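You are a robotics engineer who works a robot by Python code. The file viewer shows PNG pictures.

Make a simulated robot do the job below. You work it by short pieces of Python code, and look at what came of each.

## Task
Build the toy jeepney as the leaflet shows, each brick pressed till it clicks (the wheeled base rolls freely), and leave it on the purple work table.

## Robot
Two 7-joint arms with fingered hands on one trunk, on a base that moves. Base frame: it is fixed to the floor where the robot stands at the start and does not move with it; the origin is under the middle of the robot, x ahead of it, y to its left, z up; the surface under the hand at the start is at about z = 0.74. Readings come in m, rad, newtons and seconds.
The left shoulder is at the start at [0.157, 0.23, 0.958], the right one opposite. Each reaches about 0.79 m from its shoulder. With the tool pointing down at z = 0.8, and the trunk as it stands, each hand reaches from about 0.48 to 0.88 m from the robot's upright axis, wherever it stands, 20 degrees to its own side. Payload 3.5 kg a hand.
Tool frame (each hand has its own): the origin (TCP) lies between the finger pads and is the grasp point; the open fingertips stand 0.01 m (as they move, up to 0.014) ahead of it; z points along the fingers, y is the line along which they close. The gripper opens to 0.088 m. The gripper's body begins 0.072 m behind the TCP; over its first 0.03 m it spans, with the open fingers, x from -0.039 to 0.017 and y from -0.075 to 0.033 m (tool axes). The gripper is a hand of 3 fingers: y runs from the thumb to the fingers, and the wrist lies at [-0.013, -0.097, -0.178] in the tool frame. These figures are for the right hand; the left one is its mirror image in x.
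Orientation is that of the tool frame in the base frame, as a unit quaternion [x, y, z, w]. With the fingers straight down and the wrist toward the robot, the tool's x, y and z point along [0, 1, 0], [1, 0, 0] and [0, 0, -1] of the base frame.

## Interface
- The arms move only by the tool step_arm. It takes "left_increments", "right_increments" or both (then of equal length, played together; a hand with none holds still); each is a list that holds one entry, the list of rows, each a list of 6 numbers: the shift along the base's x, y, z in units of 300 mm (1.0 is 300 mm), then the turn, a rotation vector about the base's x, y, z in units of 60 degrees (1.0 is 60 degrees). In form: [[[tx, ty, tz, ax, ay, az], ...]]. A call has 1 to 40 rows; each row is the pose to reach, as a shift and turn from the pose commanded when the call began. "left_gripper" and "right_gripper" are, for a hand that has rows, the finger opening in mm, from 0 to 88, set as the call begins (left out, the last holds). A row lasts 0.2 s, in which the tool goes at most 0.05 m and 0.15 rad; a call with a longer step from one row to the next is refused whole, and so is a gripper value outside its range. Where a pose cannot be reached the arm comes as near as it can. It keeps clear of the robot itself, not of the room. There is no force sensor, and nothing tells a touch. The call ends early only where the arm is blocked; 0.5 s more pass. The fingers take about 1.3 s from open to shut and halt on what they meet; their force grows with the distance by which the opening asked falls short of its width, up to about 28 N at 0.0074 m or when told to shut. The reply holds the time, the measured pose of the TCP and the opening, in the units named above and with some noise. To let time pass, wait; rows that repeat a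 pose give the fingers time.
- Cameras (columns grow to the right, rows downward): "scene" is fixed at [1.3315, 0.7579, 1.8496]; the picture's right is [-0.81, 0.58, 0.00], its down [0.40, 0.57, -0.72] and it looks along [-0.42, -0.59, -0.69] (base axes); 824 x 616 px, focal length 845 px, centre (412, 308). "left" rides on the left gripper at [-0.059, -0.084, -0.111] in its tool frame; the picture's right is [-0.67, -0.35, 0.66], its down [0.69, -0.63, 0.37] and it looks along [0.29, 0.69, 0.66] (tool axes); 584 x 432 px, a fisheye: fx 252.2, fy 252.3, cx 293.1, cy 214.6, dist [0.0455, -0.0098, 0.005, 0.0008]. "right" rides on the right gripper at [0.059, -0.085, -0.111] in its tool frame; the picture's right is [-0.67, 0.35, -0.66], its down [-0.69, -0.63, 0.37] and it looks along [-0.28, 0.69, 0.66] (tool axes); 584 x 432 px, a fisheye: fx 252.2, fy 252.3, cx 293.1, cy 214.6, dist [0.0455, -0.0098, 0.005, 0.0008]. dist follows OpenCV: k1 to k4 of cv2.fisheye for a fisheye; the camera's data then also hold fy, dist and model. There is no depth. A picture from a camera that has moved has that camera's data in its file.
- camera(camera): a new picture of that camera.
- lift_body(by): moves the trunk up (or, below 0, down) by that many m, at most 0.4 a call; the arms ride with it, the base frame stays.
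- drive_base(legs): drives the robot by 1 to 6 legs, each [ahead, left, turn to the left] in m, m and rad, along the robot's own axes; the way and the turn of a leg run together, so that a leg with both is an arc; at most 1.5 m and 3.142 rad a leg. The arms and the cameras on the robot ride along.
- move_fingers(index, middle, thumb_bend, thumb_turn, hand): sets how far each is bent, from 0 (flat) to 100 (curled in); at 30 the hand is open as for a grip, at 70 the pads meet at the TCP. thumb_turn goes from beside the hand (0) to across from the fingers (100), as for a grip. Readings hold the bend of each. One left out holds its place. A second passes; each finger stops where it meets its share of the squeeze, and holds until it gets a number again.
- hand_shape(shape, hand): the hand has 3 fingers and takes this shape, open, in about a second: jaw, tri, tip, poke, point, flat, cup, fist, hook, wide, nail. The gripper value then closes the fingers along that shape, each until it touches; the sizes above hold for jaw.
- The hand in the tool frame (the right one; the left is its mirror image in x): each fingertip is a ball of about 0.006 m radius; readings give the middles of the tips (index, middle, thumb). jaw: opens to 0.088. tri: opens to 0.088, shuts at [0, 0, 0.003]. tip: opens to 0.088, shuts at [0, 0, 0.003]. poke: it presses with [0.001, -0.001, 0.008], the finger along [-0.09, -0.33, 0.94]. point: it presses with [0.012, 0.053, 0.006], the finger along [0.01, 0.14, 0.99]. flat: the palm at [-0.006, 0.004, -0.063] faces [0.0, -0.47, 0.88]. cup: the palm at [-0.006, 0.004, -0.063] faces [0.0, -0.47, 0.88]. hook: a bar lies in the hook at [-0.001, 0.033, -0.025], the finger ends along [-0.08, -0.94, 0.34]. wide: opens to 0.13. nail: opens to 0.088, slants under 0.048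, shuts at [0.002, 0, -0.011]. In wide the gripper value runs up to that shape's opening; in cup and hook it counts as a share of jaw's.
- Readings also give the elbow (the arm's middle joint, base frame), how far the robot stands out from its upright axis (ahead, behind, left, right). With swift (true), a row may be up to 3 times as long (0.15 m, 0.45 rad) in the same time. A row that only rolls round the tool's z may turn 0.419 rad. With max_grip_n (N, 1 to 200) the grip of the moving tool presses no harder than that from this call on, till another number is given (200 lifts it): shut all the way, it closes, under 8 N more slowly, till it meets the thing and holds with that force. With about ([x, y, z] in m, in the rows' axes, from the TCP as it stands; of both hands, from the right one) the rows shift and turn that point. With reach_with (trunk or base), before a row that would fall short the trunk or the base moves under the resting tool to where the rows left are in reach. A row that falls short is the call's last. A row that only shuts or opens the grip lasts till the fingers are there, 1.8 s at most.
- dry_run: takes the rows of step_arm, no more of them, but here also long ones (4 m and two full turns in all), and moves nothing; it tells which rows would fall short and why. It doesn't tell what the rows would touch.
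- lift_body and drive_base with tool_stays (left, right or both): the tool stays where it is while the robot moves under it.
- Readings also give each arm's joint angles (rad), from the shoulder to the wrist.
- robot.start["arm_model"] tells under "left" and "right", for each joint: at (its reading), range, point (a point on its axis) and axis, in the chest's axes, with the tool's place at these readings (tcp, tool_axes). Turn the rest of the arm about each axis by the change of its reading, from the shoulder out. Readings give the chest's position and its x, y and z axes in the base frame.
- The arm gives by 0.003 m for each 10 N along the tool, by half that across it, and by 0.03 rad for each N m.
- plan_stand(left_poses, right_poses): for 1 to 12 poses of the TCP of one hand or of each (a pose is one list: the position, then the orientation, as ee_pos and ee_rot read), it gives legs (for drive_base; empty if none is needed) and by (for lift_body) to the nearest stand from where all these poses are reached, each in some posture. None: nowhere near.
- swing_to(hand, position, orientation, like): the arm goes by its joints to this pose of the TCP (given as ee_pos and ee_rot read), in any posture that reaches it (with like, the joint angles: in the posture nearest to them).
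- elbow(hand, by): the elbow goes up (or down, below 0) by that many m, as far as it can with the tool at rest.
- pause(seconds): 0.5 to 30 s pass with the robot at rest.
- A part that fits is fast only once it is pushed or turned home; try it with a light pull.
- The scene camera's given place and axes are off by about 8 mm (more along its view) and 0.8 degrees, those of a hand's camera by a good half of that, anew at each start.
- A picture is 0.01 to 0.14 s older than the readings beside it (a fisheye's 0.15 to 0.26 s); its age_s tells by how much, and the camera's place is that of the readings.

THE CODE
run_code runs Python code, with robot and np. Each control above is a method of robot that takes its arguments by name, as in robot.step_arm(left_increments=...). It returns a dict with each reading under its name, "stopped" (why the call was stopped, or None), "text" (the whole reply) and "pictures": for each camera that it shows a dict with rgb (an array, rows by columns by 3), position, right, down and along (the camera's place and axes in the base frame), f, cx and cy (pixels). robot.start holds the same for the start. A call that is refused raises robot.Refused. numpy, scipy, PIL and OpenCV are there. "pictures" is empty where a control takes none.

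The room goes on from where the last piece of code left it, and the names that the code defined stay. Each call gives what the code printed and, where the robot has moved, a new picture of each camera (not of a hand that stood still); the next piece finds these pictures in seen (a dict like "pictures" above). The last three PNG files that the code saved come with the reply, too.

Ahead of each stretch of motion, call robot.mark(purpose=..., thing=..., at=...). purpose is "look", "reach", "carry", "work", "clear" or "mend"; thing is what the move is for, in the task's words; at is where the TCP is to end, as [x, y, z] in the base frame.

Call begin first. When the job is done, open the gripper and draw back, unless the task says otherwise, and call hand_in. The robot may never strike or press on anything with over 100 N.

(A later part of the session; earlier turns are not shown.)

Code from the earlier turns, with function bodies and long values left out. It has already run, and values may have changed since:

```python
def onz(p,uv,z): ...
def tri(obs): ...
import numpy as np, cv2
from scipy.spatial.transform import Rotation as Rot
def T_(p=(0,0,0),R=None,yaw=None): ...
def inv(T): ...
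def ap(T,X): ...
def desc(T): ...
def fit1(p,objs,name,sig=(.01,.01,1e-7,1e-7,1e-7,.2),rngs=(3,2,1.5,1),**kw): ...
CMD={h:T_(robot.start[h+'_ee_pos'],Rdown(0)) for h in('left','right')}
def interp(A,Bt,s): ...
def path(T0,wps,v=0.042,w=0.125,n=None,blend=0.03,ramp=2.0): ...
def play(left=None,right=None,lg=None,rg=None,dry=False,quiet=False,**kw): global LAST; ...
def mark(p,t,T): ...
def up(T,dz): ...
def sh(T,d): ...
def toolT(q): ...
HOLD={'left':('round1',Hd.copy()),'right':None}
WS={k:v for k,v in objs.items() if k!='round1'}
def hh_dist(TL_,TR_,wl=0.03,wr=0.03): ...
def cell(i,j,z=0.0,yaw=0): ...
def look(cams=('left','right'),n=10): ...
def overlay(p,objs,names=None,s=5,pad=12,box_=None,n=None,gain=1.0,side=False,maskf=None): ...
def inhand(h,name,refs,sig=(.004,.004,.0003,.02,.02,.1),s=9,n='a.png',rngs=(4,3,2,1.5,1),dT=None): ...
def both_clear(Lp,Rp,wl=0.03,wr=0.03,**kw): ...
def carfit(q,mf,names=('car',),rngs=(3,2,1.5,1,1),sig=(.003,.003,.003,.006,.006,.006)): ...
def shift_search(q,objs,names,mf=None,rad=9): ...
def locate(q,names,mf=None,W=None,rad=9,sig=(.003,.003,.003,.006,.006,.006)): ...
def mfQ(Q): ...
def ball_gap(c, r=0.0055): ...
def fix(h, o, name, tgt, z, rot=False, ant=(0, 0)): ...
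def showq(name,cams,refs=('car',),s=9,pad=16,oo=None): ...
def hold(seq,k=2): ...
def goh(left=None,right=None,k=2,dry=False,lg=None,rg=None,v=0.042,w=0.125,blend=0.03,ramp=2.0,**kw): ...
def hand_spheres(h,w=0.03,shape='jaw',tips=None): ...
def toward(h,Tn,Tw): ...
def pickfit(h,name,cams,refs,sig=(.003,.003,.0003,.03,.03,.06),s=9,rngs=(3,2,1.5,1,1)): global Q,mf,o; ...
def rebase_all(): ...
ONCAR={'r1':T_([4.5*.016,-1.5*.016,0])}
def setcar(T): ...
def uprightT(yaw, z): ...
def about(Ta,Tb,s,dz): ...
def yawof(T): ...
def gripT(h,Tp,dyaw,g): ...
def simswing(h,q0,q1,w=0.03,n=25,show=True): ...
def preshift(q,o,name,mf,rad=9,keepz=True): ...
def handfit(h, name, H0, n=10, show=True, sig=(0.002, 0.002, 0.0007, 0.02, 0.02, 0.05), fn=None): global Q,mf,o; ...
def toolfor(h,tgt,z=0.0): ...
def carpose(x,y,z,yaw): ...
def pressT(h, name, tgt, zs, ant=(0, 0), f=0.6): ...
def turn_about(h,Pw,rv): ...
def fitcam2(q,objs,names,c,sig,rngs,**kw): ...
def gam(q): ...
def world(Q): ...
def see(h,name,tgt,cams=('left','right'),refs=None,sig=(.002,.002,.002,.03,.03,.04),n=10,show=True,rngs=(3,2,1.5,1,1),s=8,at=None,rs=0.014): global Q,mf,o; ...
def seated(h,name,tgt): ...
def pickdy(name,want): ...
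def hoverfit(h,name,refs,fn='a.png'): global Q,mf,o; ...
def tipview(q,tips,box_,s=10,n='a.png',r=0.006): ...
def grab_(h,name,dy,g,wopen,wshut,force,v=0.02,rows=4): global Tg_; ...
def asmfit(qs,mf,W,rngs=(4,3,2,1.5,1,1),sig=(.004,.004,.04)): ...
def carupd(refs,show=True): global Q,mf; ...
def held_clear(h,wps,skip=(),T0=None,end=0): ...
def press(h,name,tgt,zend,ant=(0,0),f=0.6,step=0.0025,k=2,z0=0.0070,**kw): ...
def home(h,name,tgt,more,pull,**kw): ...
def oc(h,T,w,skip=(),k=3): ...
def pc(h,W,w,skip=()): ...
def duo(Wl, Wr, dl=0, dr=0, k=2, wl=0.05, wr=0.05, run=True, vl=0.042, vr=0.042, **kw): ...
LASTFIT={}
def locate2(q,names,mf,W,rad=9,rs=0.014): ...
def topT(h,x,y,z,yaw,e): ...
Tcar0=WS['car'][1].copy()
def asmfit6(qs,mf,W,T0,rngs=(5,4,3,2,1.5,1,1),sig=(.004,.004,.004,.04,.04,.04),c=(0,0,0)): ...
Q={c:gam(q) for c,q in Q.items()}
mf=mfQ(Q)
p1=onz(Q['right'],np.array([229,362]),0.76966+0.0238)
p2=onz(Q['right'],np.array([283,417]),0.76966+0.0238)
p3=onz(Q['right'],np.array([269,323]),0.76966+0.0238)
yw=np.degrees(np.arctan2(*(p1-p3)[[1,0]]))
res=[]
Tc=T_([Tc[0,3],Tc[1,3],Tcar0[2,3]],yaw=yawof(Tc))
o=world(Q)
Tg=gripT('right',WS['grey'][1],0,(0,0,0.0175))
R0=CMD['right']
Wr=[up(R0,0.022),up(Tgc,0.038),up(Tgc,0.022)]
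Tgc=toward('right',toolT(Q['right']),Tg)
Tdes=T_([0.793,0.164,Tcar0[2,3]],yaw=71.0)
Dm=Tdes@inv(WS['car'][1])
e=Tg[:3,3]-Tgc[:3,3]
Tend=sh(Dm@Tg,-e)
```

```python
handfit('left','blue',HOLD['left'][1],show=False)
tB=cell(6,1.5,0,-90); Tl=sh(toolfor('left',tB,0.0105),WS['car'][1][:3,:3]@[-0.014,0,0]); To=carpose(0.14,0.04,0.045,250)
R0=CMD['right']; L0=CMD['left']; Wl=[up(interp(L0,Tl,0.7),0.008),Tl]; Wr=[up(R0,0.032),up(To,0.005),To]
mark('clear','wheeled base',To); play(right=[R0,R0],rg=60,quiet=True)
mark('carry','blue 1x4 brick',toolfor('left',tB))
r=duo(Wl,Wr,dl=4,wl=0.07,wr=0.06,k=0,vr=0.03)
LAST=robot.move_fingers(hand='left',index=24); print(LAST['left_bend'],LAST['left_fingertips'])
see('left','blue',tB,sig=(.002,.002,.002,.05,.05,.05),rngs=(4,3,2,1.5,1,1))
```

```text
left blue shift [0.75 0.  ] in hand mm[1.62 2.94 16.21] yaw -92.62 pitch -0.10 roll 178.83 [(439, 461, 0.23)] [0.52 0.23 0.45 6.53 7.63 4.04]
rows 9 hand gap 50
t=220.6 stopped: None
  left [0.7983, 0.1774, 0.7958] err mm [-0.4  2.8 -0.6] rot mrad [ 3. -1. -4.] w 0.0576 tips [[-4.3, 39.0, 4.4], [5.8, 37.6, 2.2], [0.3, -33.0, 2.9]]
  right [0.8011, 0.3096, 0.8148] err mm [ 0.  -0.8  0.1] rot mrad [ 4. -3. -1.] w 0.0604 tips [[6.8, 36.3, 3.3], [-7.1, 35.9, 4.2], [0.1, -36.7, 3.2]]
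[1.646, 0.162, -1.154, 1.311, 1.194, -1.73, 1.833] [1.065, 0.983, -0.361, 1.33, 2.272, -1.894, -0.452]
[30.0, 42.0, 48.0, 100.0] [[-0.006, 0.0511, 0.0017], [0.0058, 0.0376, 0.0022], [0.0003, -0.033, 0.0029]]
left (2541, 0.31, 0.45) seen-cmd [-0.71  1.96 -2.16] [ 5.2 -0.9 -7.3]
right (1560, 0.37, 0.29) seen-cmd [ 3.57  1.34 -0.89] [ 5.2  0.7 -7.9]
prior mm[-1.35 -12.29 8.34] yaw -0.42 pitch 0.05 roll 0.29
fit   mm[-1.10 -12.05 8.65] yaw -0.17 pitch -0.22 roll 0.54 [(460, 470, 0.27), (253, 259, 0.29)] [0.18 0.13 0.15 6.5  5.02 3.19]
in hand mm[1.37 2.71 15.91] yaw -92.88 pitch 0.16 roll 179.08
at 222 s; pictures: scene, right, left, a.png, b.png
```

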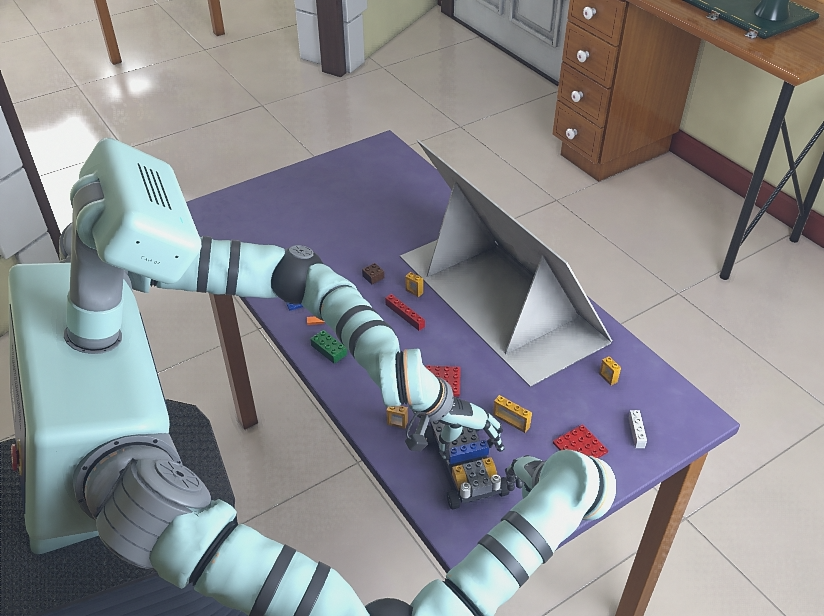

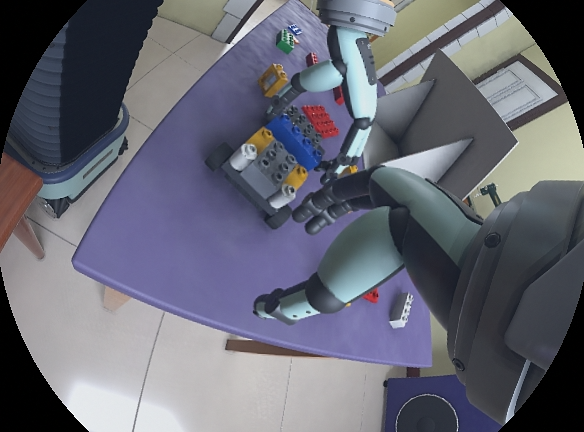

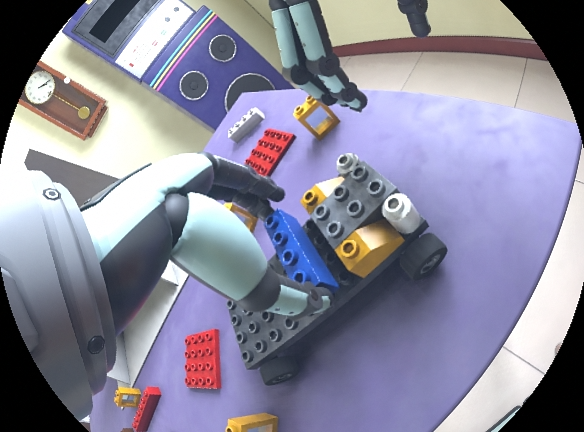

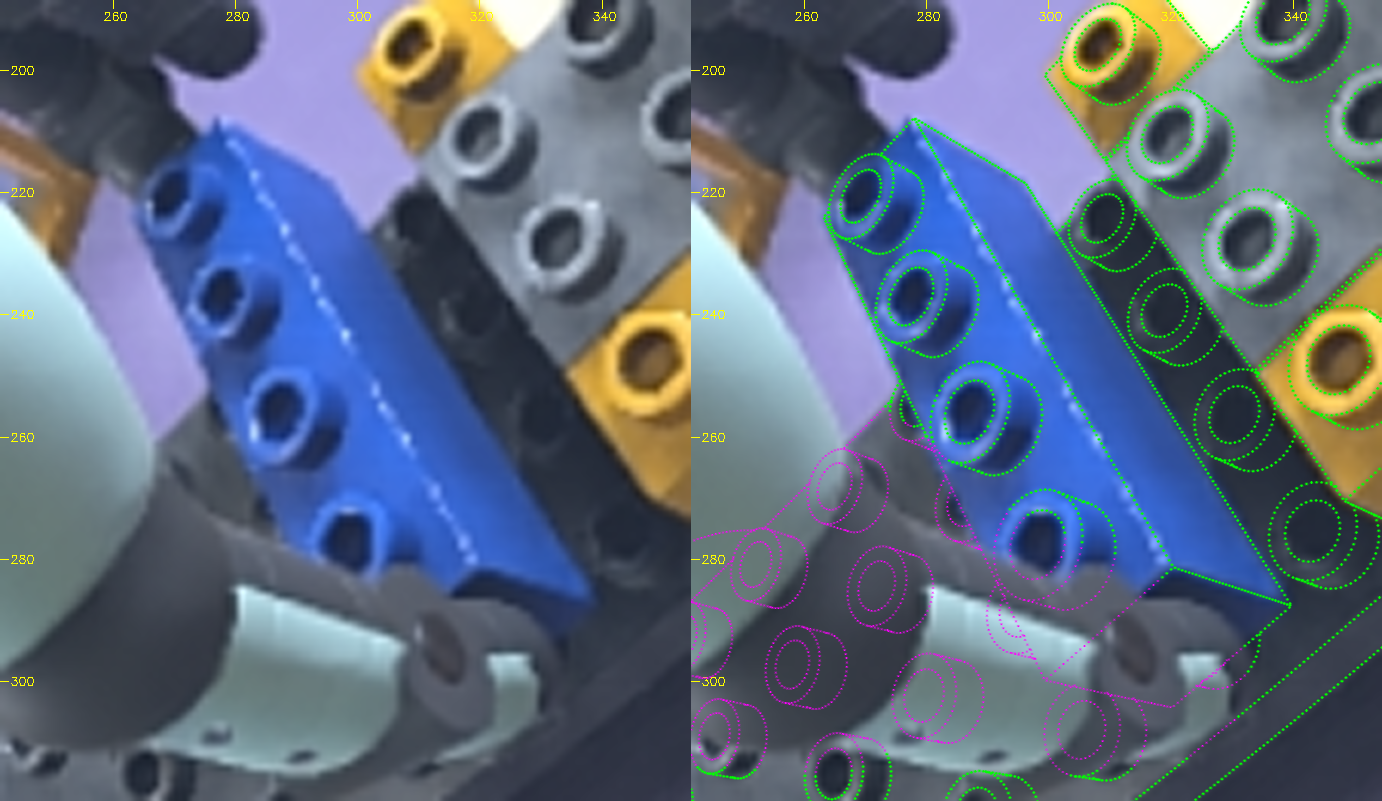

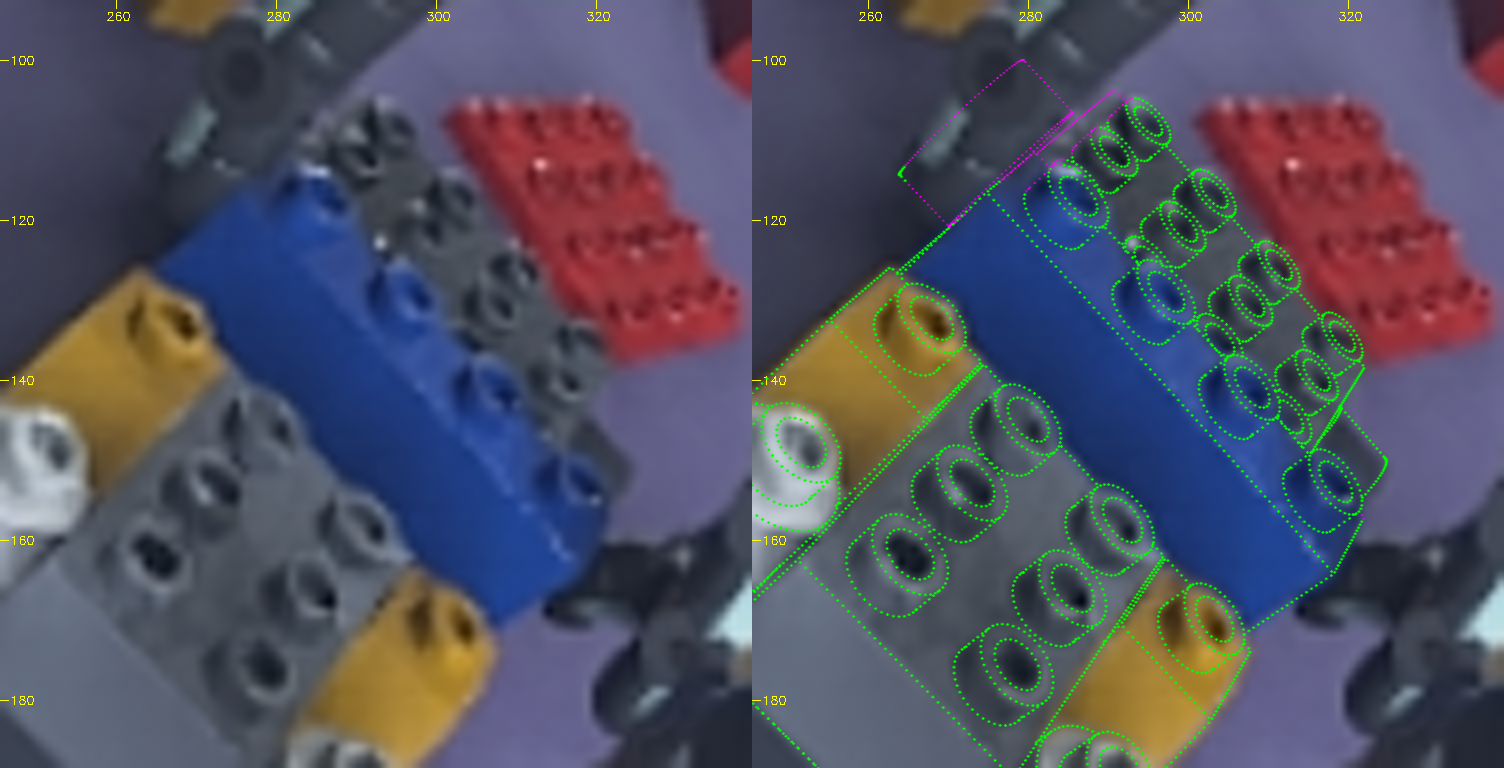

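```python
mark('work','blue 1x4 brick',toolfor('left',tB))
r=press('left','blue',tB,-0.002,f=0.8)
see('left','blue',tB,sig=(.002,.002,.002,.05,.05,.05),rngs=(4,3,2,1.5,1,1),at=up(tB,0.002))
```

```text
t=223.6 stopped: None
  left [0.8037, 0.1888, 0.7883] err mm [-0.1  3.1  2.6] rot mrad [ 4. -3.  2.] w 0.0675 tips [[-6.3, 49.1, 2.5], [5.8, 37.6, 2.2], [1.7, -33.2, 2.6]]
left (2476, 0.34, 0.48) seen-cmd [-1.45  0.92  1.45] [ 2.  -3.2 -3.5]
right (1968, 0.34, 0.28) seen-cmd [ 3.37  0.11 -0.56] [ 5.4 -1.8 -6.6]
prior mm[0.00 0.00 2.00] yaw 0.00 pitch 0.00 roll 0.00
fit   mm[-0.11 -1.12 2.07] yaw -0.39 pitch 0.59 roll -5.98 [(313, 414, 0.43), (221, 234, 0.51)] [ 0.23  0.33  0.2  15.39  7.02  4.53]
in hand mm[1.20 2.53 15.44] yaw -92.25 pitch -0.64 roll 173.11
at 224 s; pictures: scene, left, a.png, b.png
```

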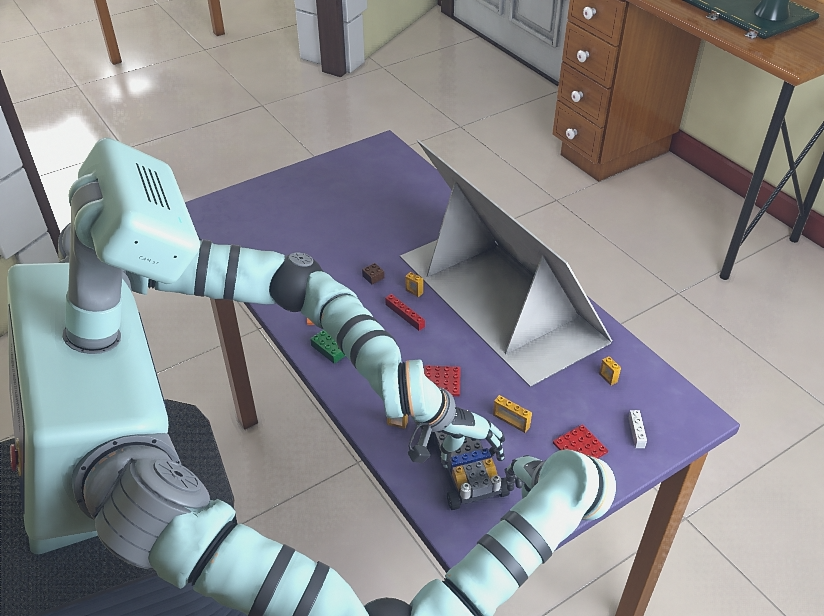

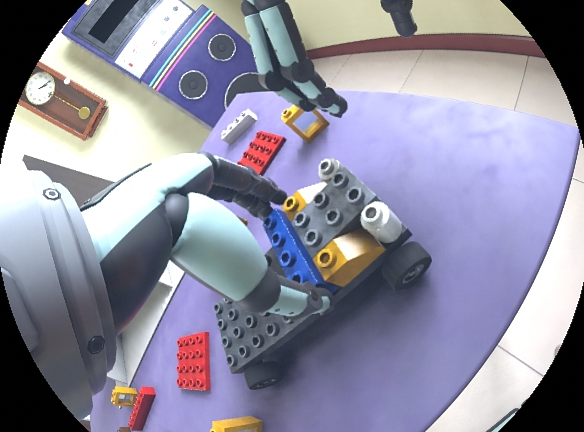

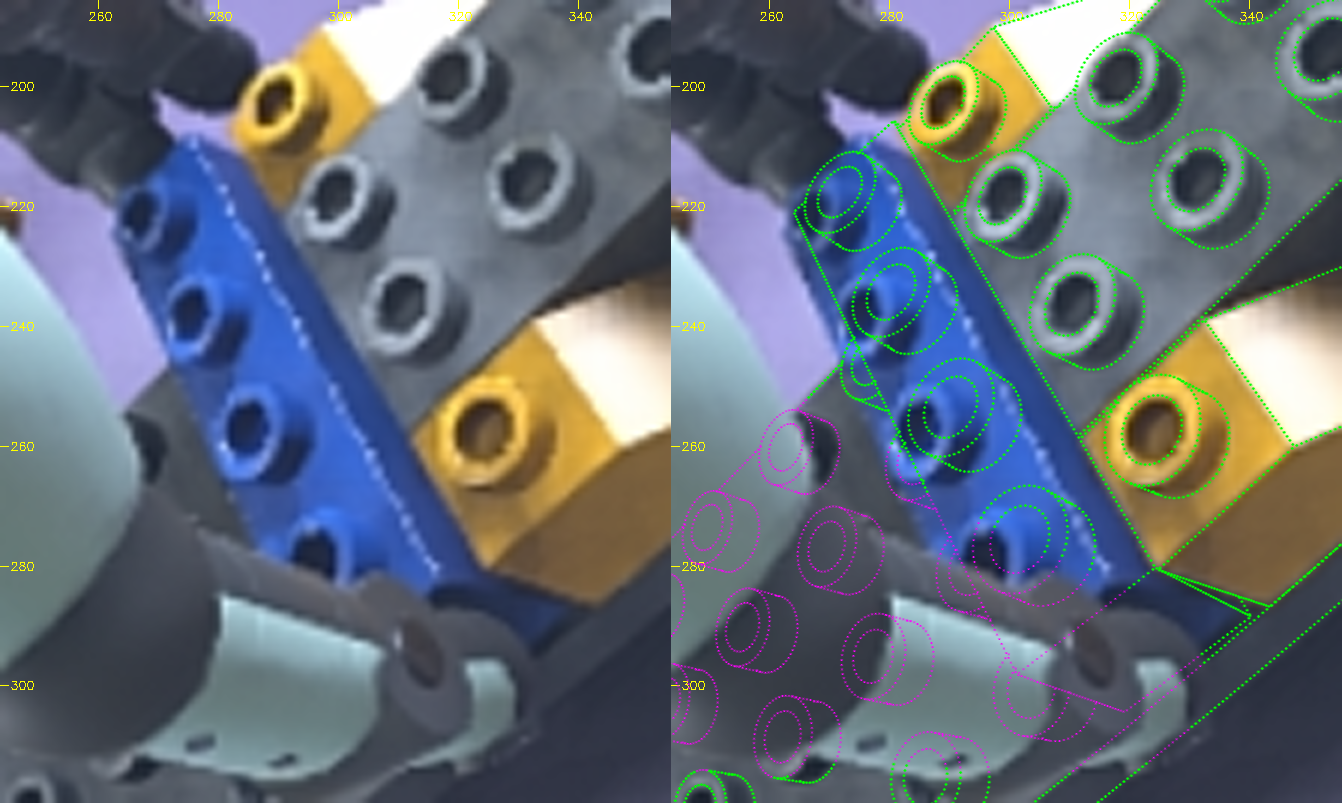

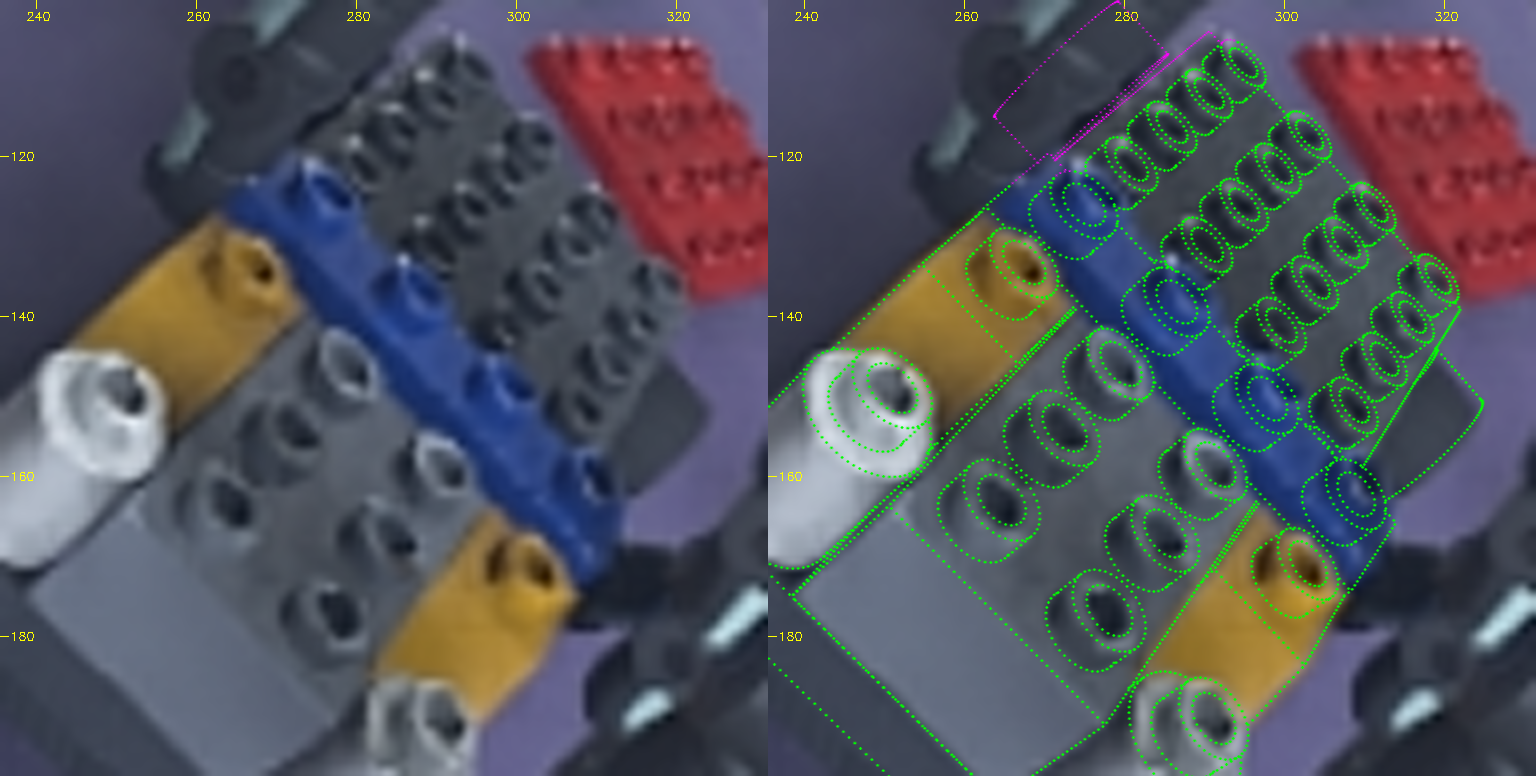

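```python
def multifit(h,name,tgt,starts,sig=(.002,.002,.002,.06,.06,.06),s=8):
    global o
    best=None
    for T in starts:
        oo=world(Q); oo[name]=(WS[name][0],T); b,st=fit1(list(Q.values()),oo,name,sig=sig,rngs=(3,2,1.5,1,1),maskf=mf)
        sc=sum(shift_search(q,oo,[name],mf,0)[3] for q in Q.values())
        if best is None or sc>best[0]: best=(sc,oo,st)
    o=best[1]; print('fit  ',desc(inv(tgt)@o[name][1]),round(best[0],2),best[2])
    if h: HOLD[h]=(name,inv(toolT(Q[h]))@o[name][1]); print('in hand',desc(HOLD[h][1]))
    showq(name,tuple(Q),['car']+list(ONCAR),s=s)
def tilt(T,z,rx=0,ry=0): return T@T_([0,0,z],Rot.from_euler('xy',[rx,ry],degrees=True).as_matrix())
multifit('left','blue',tB,[tilt(tB,z,rx) for z in(0.002,0.004) for rx in(0,4,8)])
```

```text
fit   mm[-0.13 -0.49 2.67] yaw -0.07 pitch 0.12 roll 4.64 0.64 [(367, 379, 0.3), (245, 247, 0.29)]
in hand mm[0.56 2.57 14.85] yaw -92.59 pitch -0.18 roll -176.27
at 224 s; pictures: a.png, b.png
```

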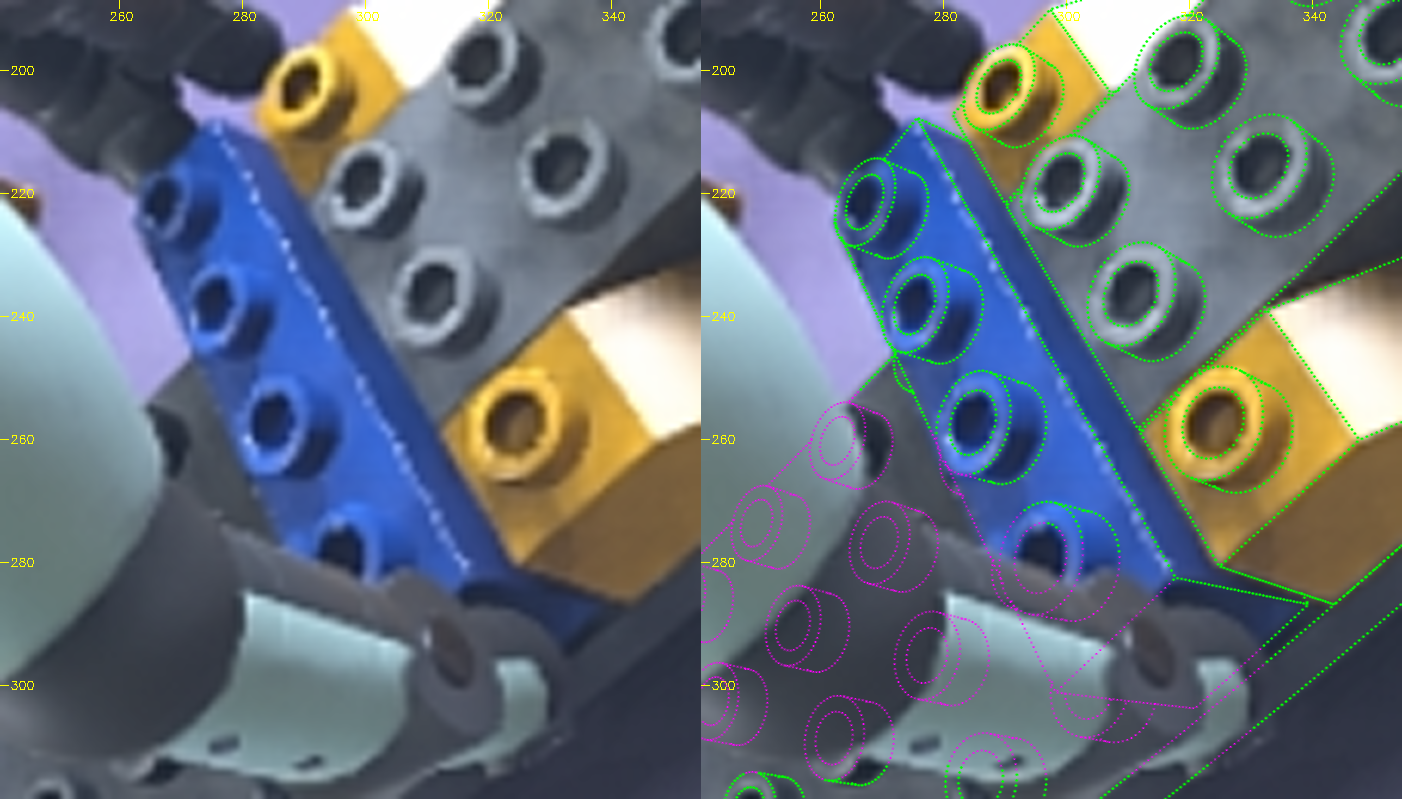

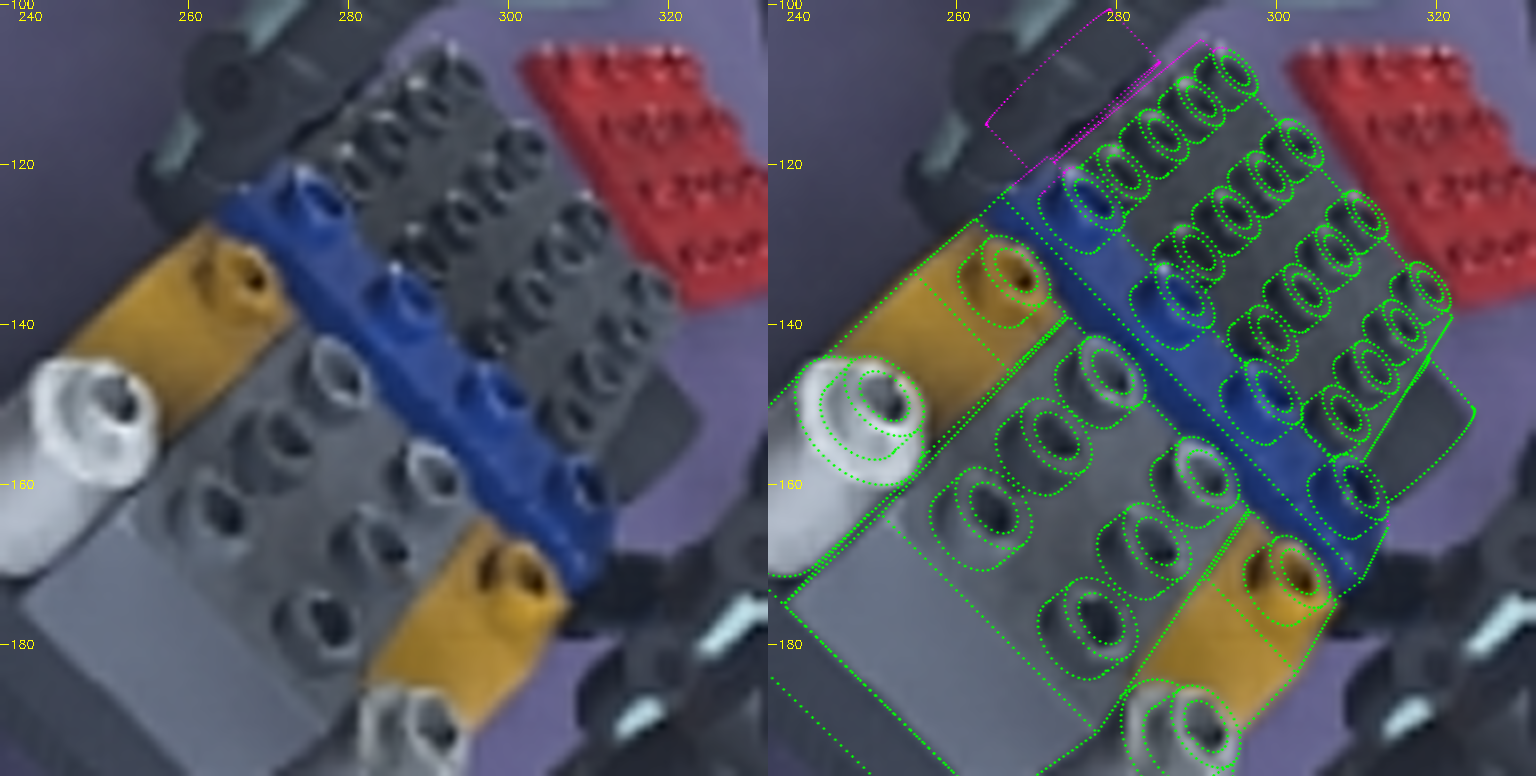

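```python
P=o['blue'][1]; rv=Rot.from_matrix(tB[:3,:3]@P[:3,:3].T).as_rotvec(); rv[2]=0
T1=turn_about('left',P[:3,3],rv*1.2); C0=CMD['left']
r=play(left=hold([interp(C0,T1,.5),up(T1,-0.0015),up(T1,-0.0035),up(T1,-0.0055)],2))
see('left','blue',tB,sig=(.002,.002,.002,.05,.05,.05),at=up(tB,0.001),show=False)
multifit('left','blue',tB,[tilt(tB,z,rx) for z in(0,0.0015) for rx in(0,4)])
```

```text
t=224.9 stopped: None
  left [0.8044, 0.1896, 0.785] err mm [0.1 2.5 4.8] rot mrad [ 4. -1. -1.] w 0.0677 tips [[-6.3, 49.1, 2.5], [6.0, 37.0, 1.2], [1.4, -34.2, 2.0]]
left (2719, 0.33, 0.46) seen-cmd [-1.48  1.06  3.18] [ 4.7  0.7 -4.5]
right (1974, 0.33, 0.28) seen-cmd [ 3.54  0.3  -0.35] [ 4.7 -0.  -6.7]
prior mm[0.00 0.00 1.00] yaw 0.00 pitch 0.00 roll 0.00
fit   mm[-0.19 -0.17 -0.15] yaw 0.02 pitch 0.26 roll 0.25 [(350, 357, 0.43), (214, 222, 0.35)] [ 0.25  0.31  0.2  12.33  6.63  5.33]
in hand mm[0.45 2.50 13.90] yaw -92.75 pitch -0.17 roll -175.15
fit   mm[-0.17 -0.16 -0.15] yaw 0.16 pitch 0.19 roll 0.11 0.7 [(349, 359, 0.42), (215, 221, 0.35)]
in hand mm[0.44 2.48 13.91] yaw -92.89 pitch -0.09 roll -175.29
at 225 s; pictures: scene, left, a.png, b.png
```

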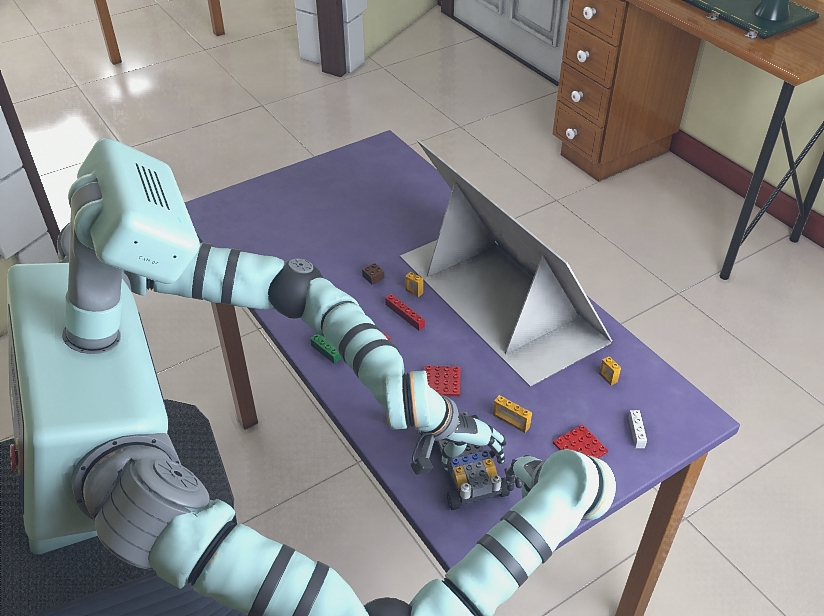

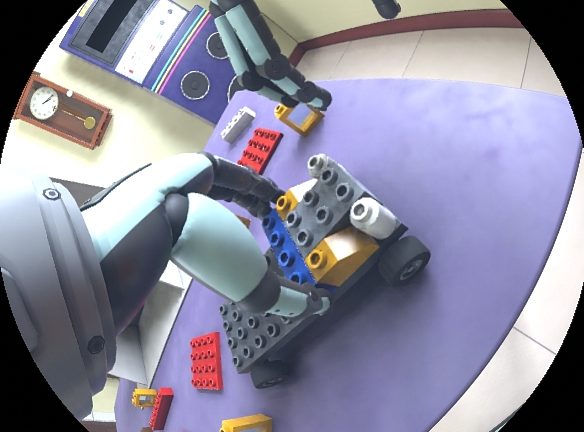

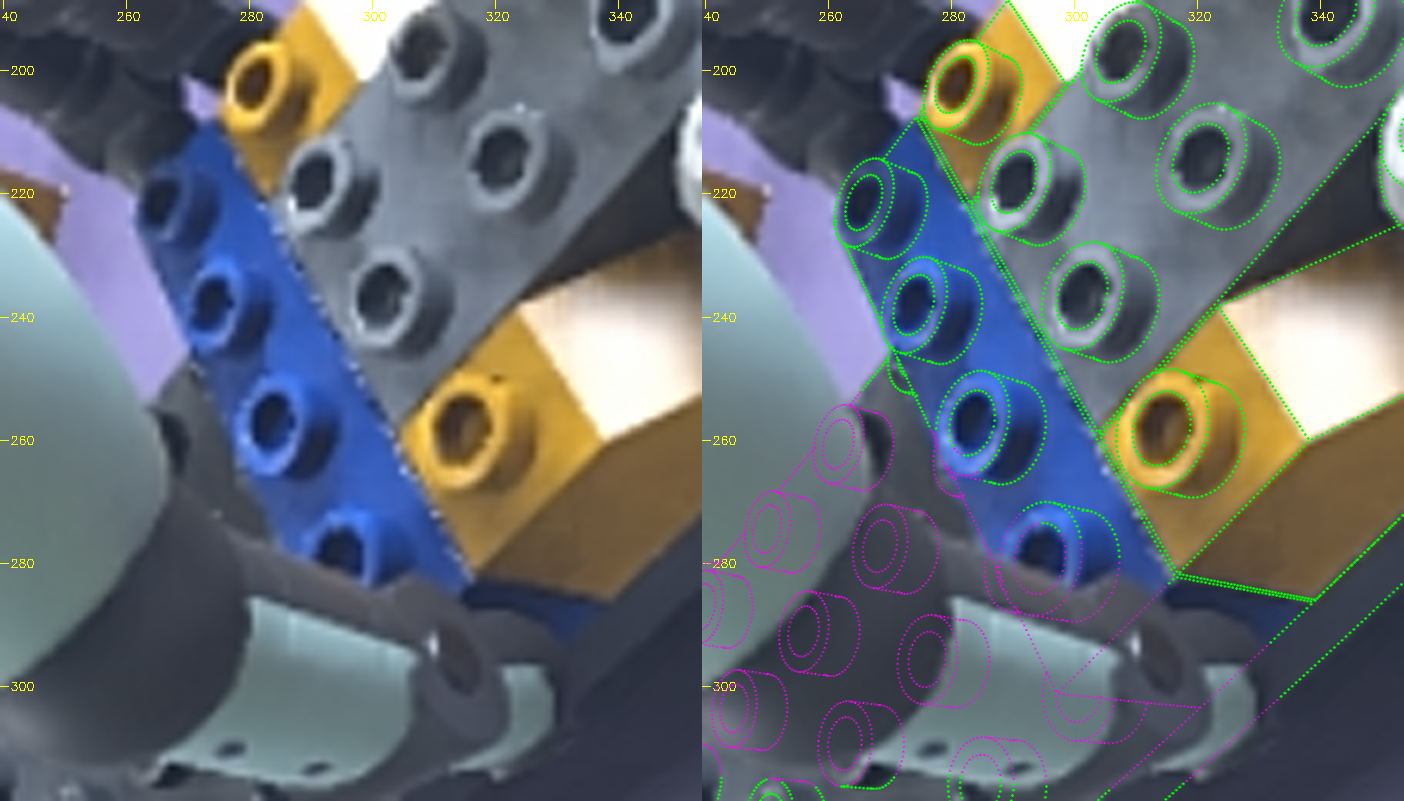

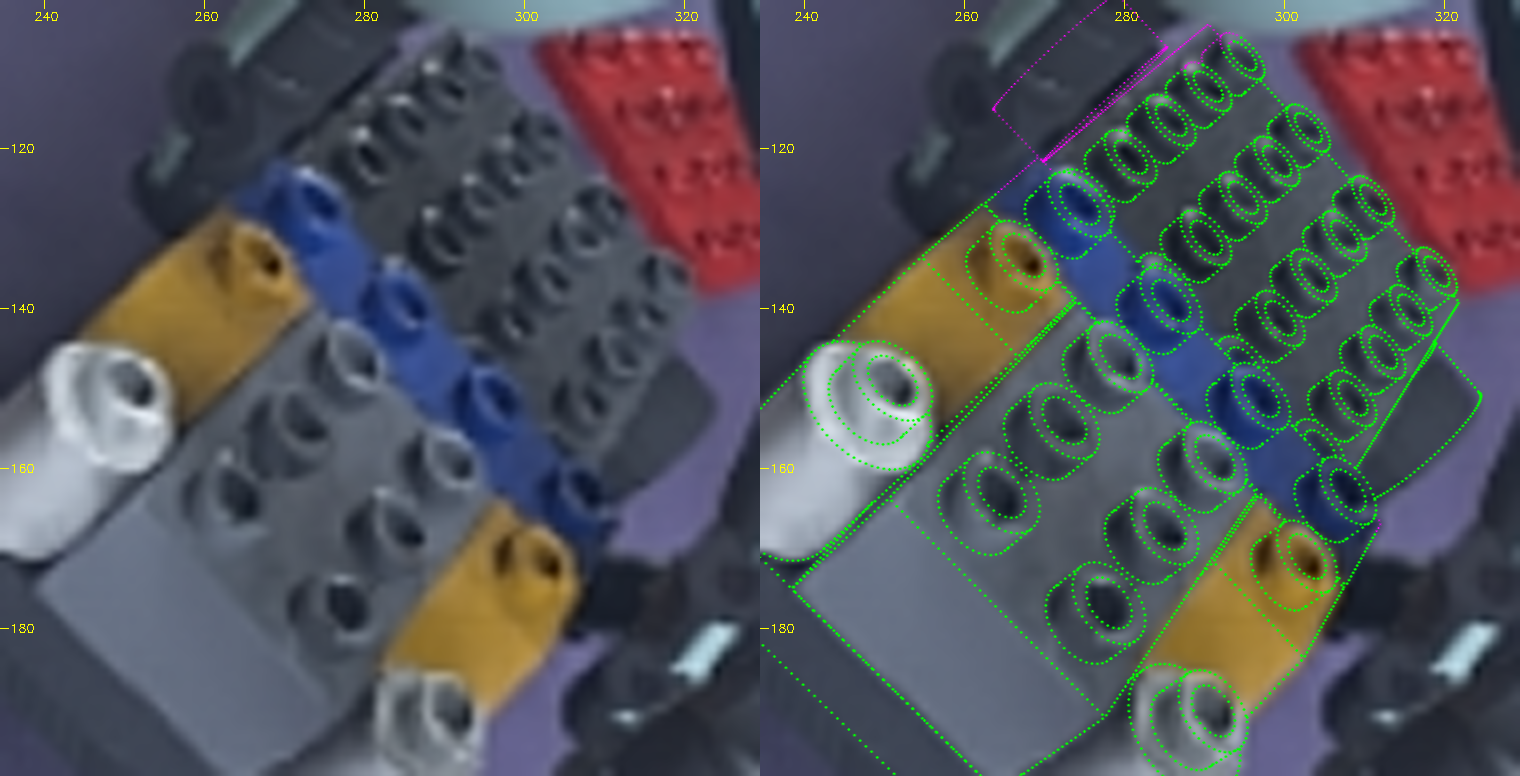

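```python
home('left','blue',tB,0.002,0.0098)
```

```text
t=225.7 stopped: None
  left [0.804, 0.1901, 0.7844] err mm [-0.3  3.   6.2] rot mrad [ 6.  0. -1.] w 0.0677 tips [[-6.3, 49.1, 2.5], [6.0, 37.0, 1.2], [1.4, -34.2, 2.0]]
t=226.6 stopped: None
  left [0.8031, 0.19, 0.7884] err mm [-1.2  2.9  0.4] rot mrad [ 4. -4. -1.] w 0.0673 tips [[-6.3, 49.1, 2.5], [6.0, 37.0, 1.2], [1.4, -34.1, 2.3]]
left (2733, 0.35, 0.46) seen-cmd [-1.43  1.08 -3.57] [-10.1   6.   -6.5]
right (1981, 0.34, 0.27) seen-cmd [ 3.73  1.38 -3.67] [-5.8  9.1 -7. ]
prior mm[0.00 0.00 0.00] yaw 0.00 pitch 0.00 roll 0.00
fit   mm[-0.09 0.01 -0.09] yaw 0.22 pitch 0.21 roll 0.30 [(351, 361, 0.39), (213, 216, 0.32)] [ 0.23  0.3   0.18 11.56  5.89  4.93]
in hand mm[-0.00 2.45 14.87] yaw -93.07 pitch -0.08 roll -174.20
at 227 s; pictures: scene, left, a.png, b.png
```

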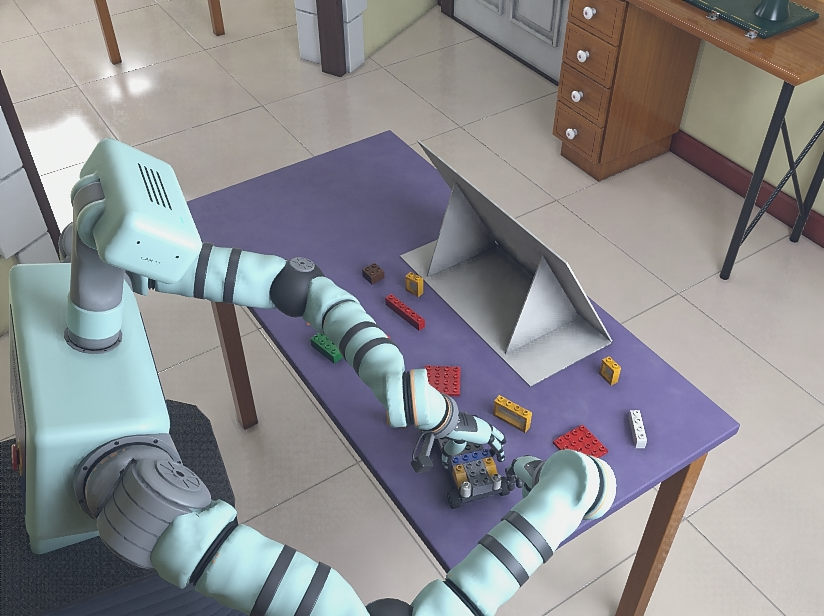

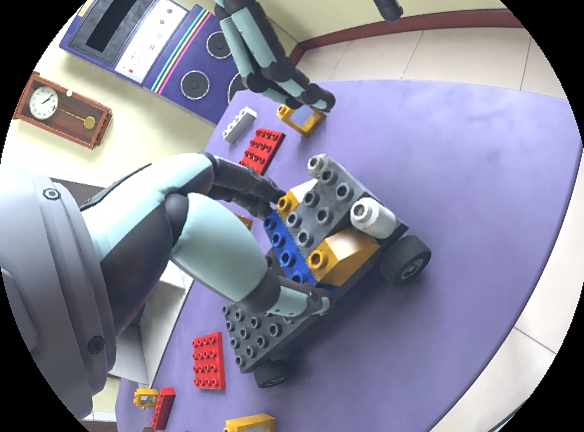

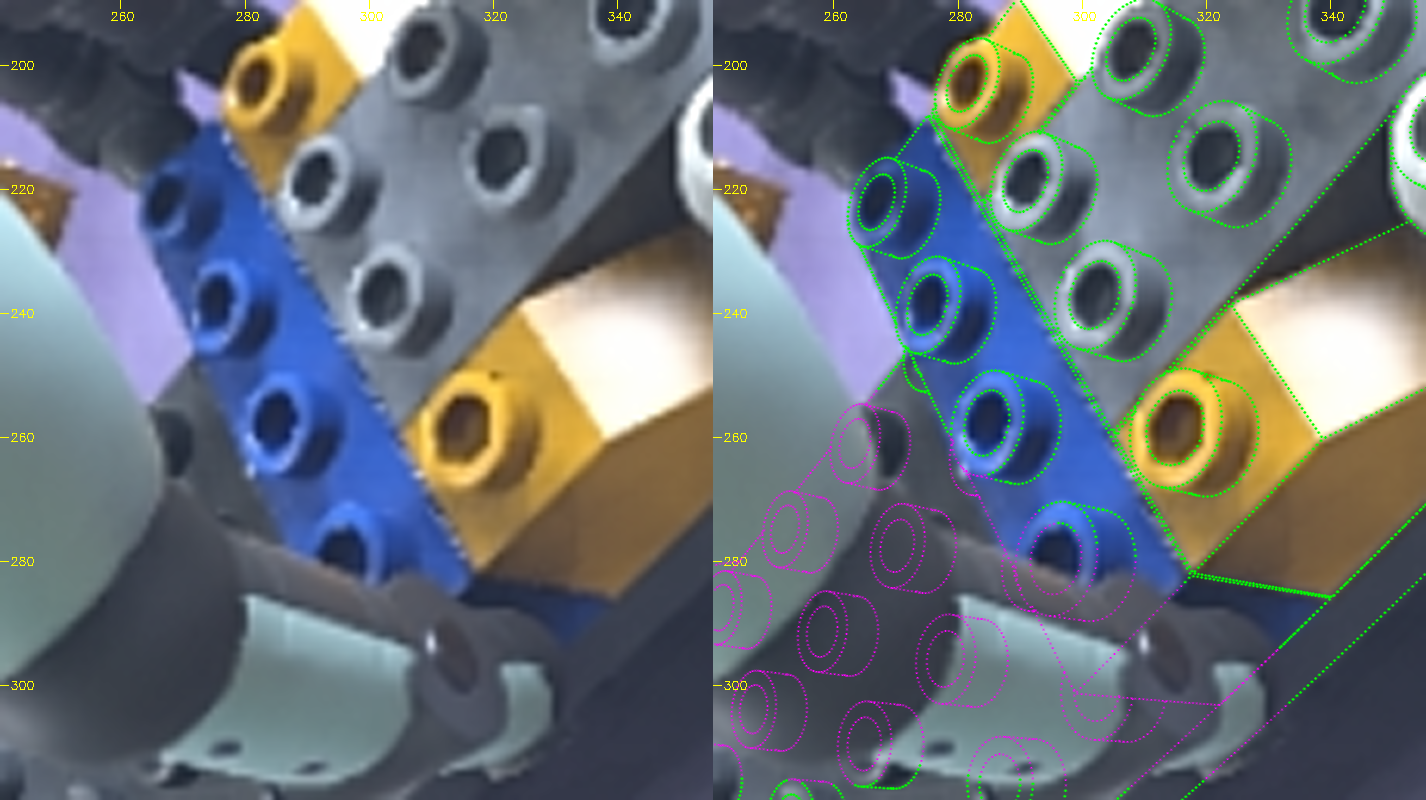

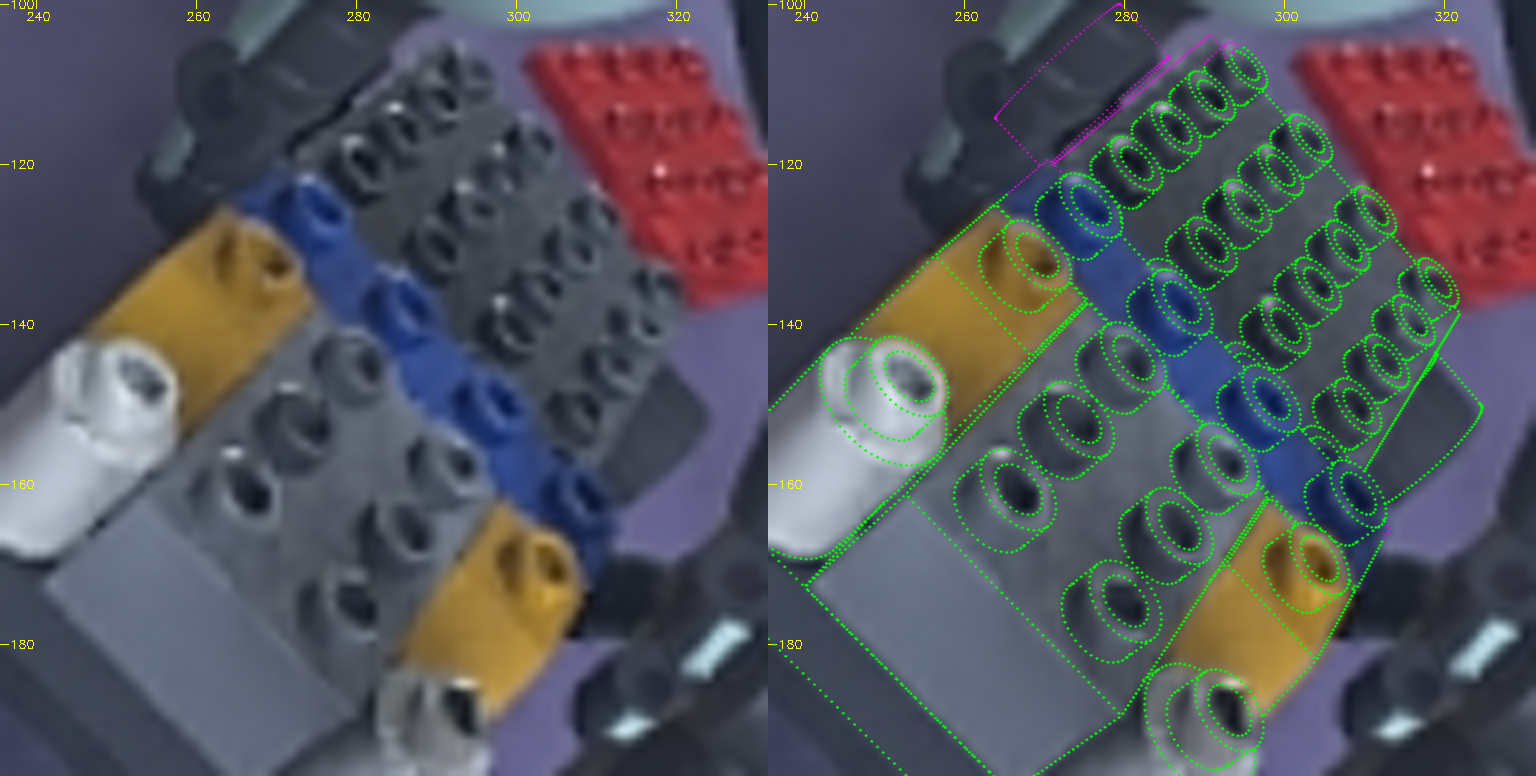

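```python
seated('left','blue',tB)
def leave_to(h,prev,name,thing,want,g,wrel,lift=0.04,drop=0.0012,hov=0.035,wo=0.03,other=None,dly=0,arc=0.065,run=True):
    # let go, rise and travel to hover over the next part
    global dy_,g_
    dy_=pickdy(name,want); g_=g; Tg=gripT(h,WS[name][1],dy_,g); A=up(CMD[h],-drop); zt_=max(A[2,3]+lift,Tg[2,3]+arc)
    W=[up(A,lift),T_([*interp(A,Tg,0.5)[:2,3],zt_+0.01],interp(A,Tg,0.5)[:3,:3]),up(Tg,hov+0.025),up(Tg,hov)]
    print(desc(Tg),'at grip',oc(h,Tg,wo,[name]),'way',pc(h,W,wrel/1000,[prev,name]))
    p=[A]*2+path(A,W,0.042,0.125,None,0.03,2.0); k='lg' if h=='left' else 'rg'; h2='right' if h=='left' else 'left'; seq={h:p}
    if other is not None: seq[h2]=[CMD[h2]]*dly+path(CMD[h2],other,0.03,0.125,None,0.03,2.0)
    n=max(len(s) for s in seq.values()); full={x:(seq[x]+[seq[x][-1]]*n)[:n] if x in seq else [CMD[x]]*n for x in CMD}
    d=min(hh_dist(a,b,0.06,0.06) for a,b in zip(full['left'],full['right'])); print('hand gap',round(d*1000))
    r=play(**seq,dry=True)
    if not run or 'every row is in reach' not in r['text']: return
    mark('clear',THING[prev],up(A,lift))
    if drop: play(**{h:[A]},quiet=True)
    mark('reach',thing,Tg); THING[name]=thing
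    r=play(**{x:hold(s,2) for x,s in seq.items()},**{k:wrel}); print(r[h+'_joint angles'],r[h+'_shape']); return r
THING={'blue':'blue 1x4 brick'}
leave_to('left','blue','red1','red 1x6 brick',191,(0,0,0.0172),78)
hoverfit('left','red1',('green','roofA','winA','red2'))
```

```text
mm[751.51 -169.70 755.72] yaw -78.85 pitch 0.00 roll 180.00 at grip [(31, 'green'), (36, 'red2'), (76, 'tile')] way [('slope1', 4), ('car', 8), ('slope2', 12), ('grey', 21)]
hand gap 36
every row is in reach
t=231.6 stopped: None
  left [0.7502, -0.1705, 0.7905] err mm [-1.3 -0.8 -0.2] rot mrad [ 3.  3. -5.] w 0.0781 tips [[-7.1, 44.7, 2.1], [7.1, 45.1, 3.5], [0.7, -44.7, 3.1]]
[1.309, 1.091, -1.073, 2.138, 1.407, -2.033, 2.382] tri
left (2837, 0.27, 0.48) seen-cmd [-0.95 -0.76 -1.61] [ 3.4  2.5 -3.6]
red1 moved mm[0.06 -0.02 0.00] yaw -0.17 pitch 0.00 roll 0.00 [(517, 534, 0.22)] [0.08 0.07 0.   0.   0.   2.77]
at 232 s; pictures: scene, left, a.png
```

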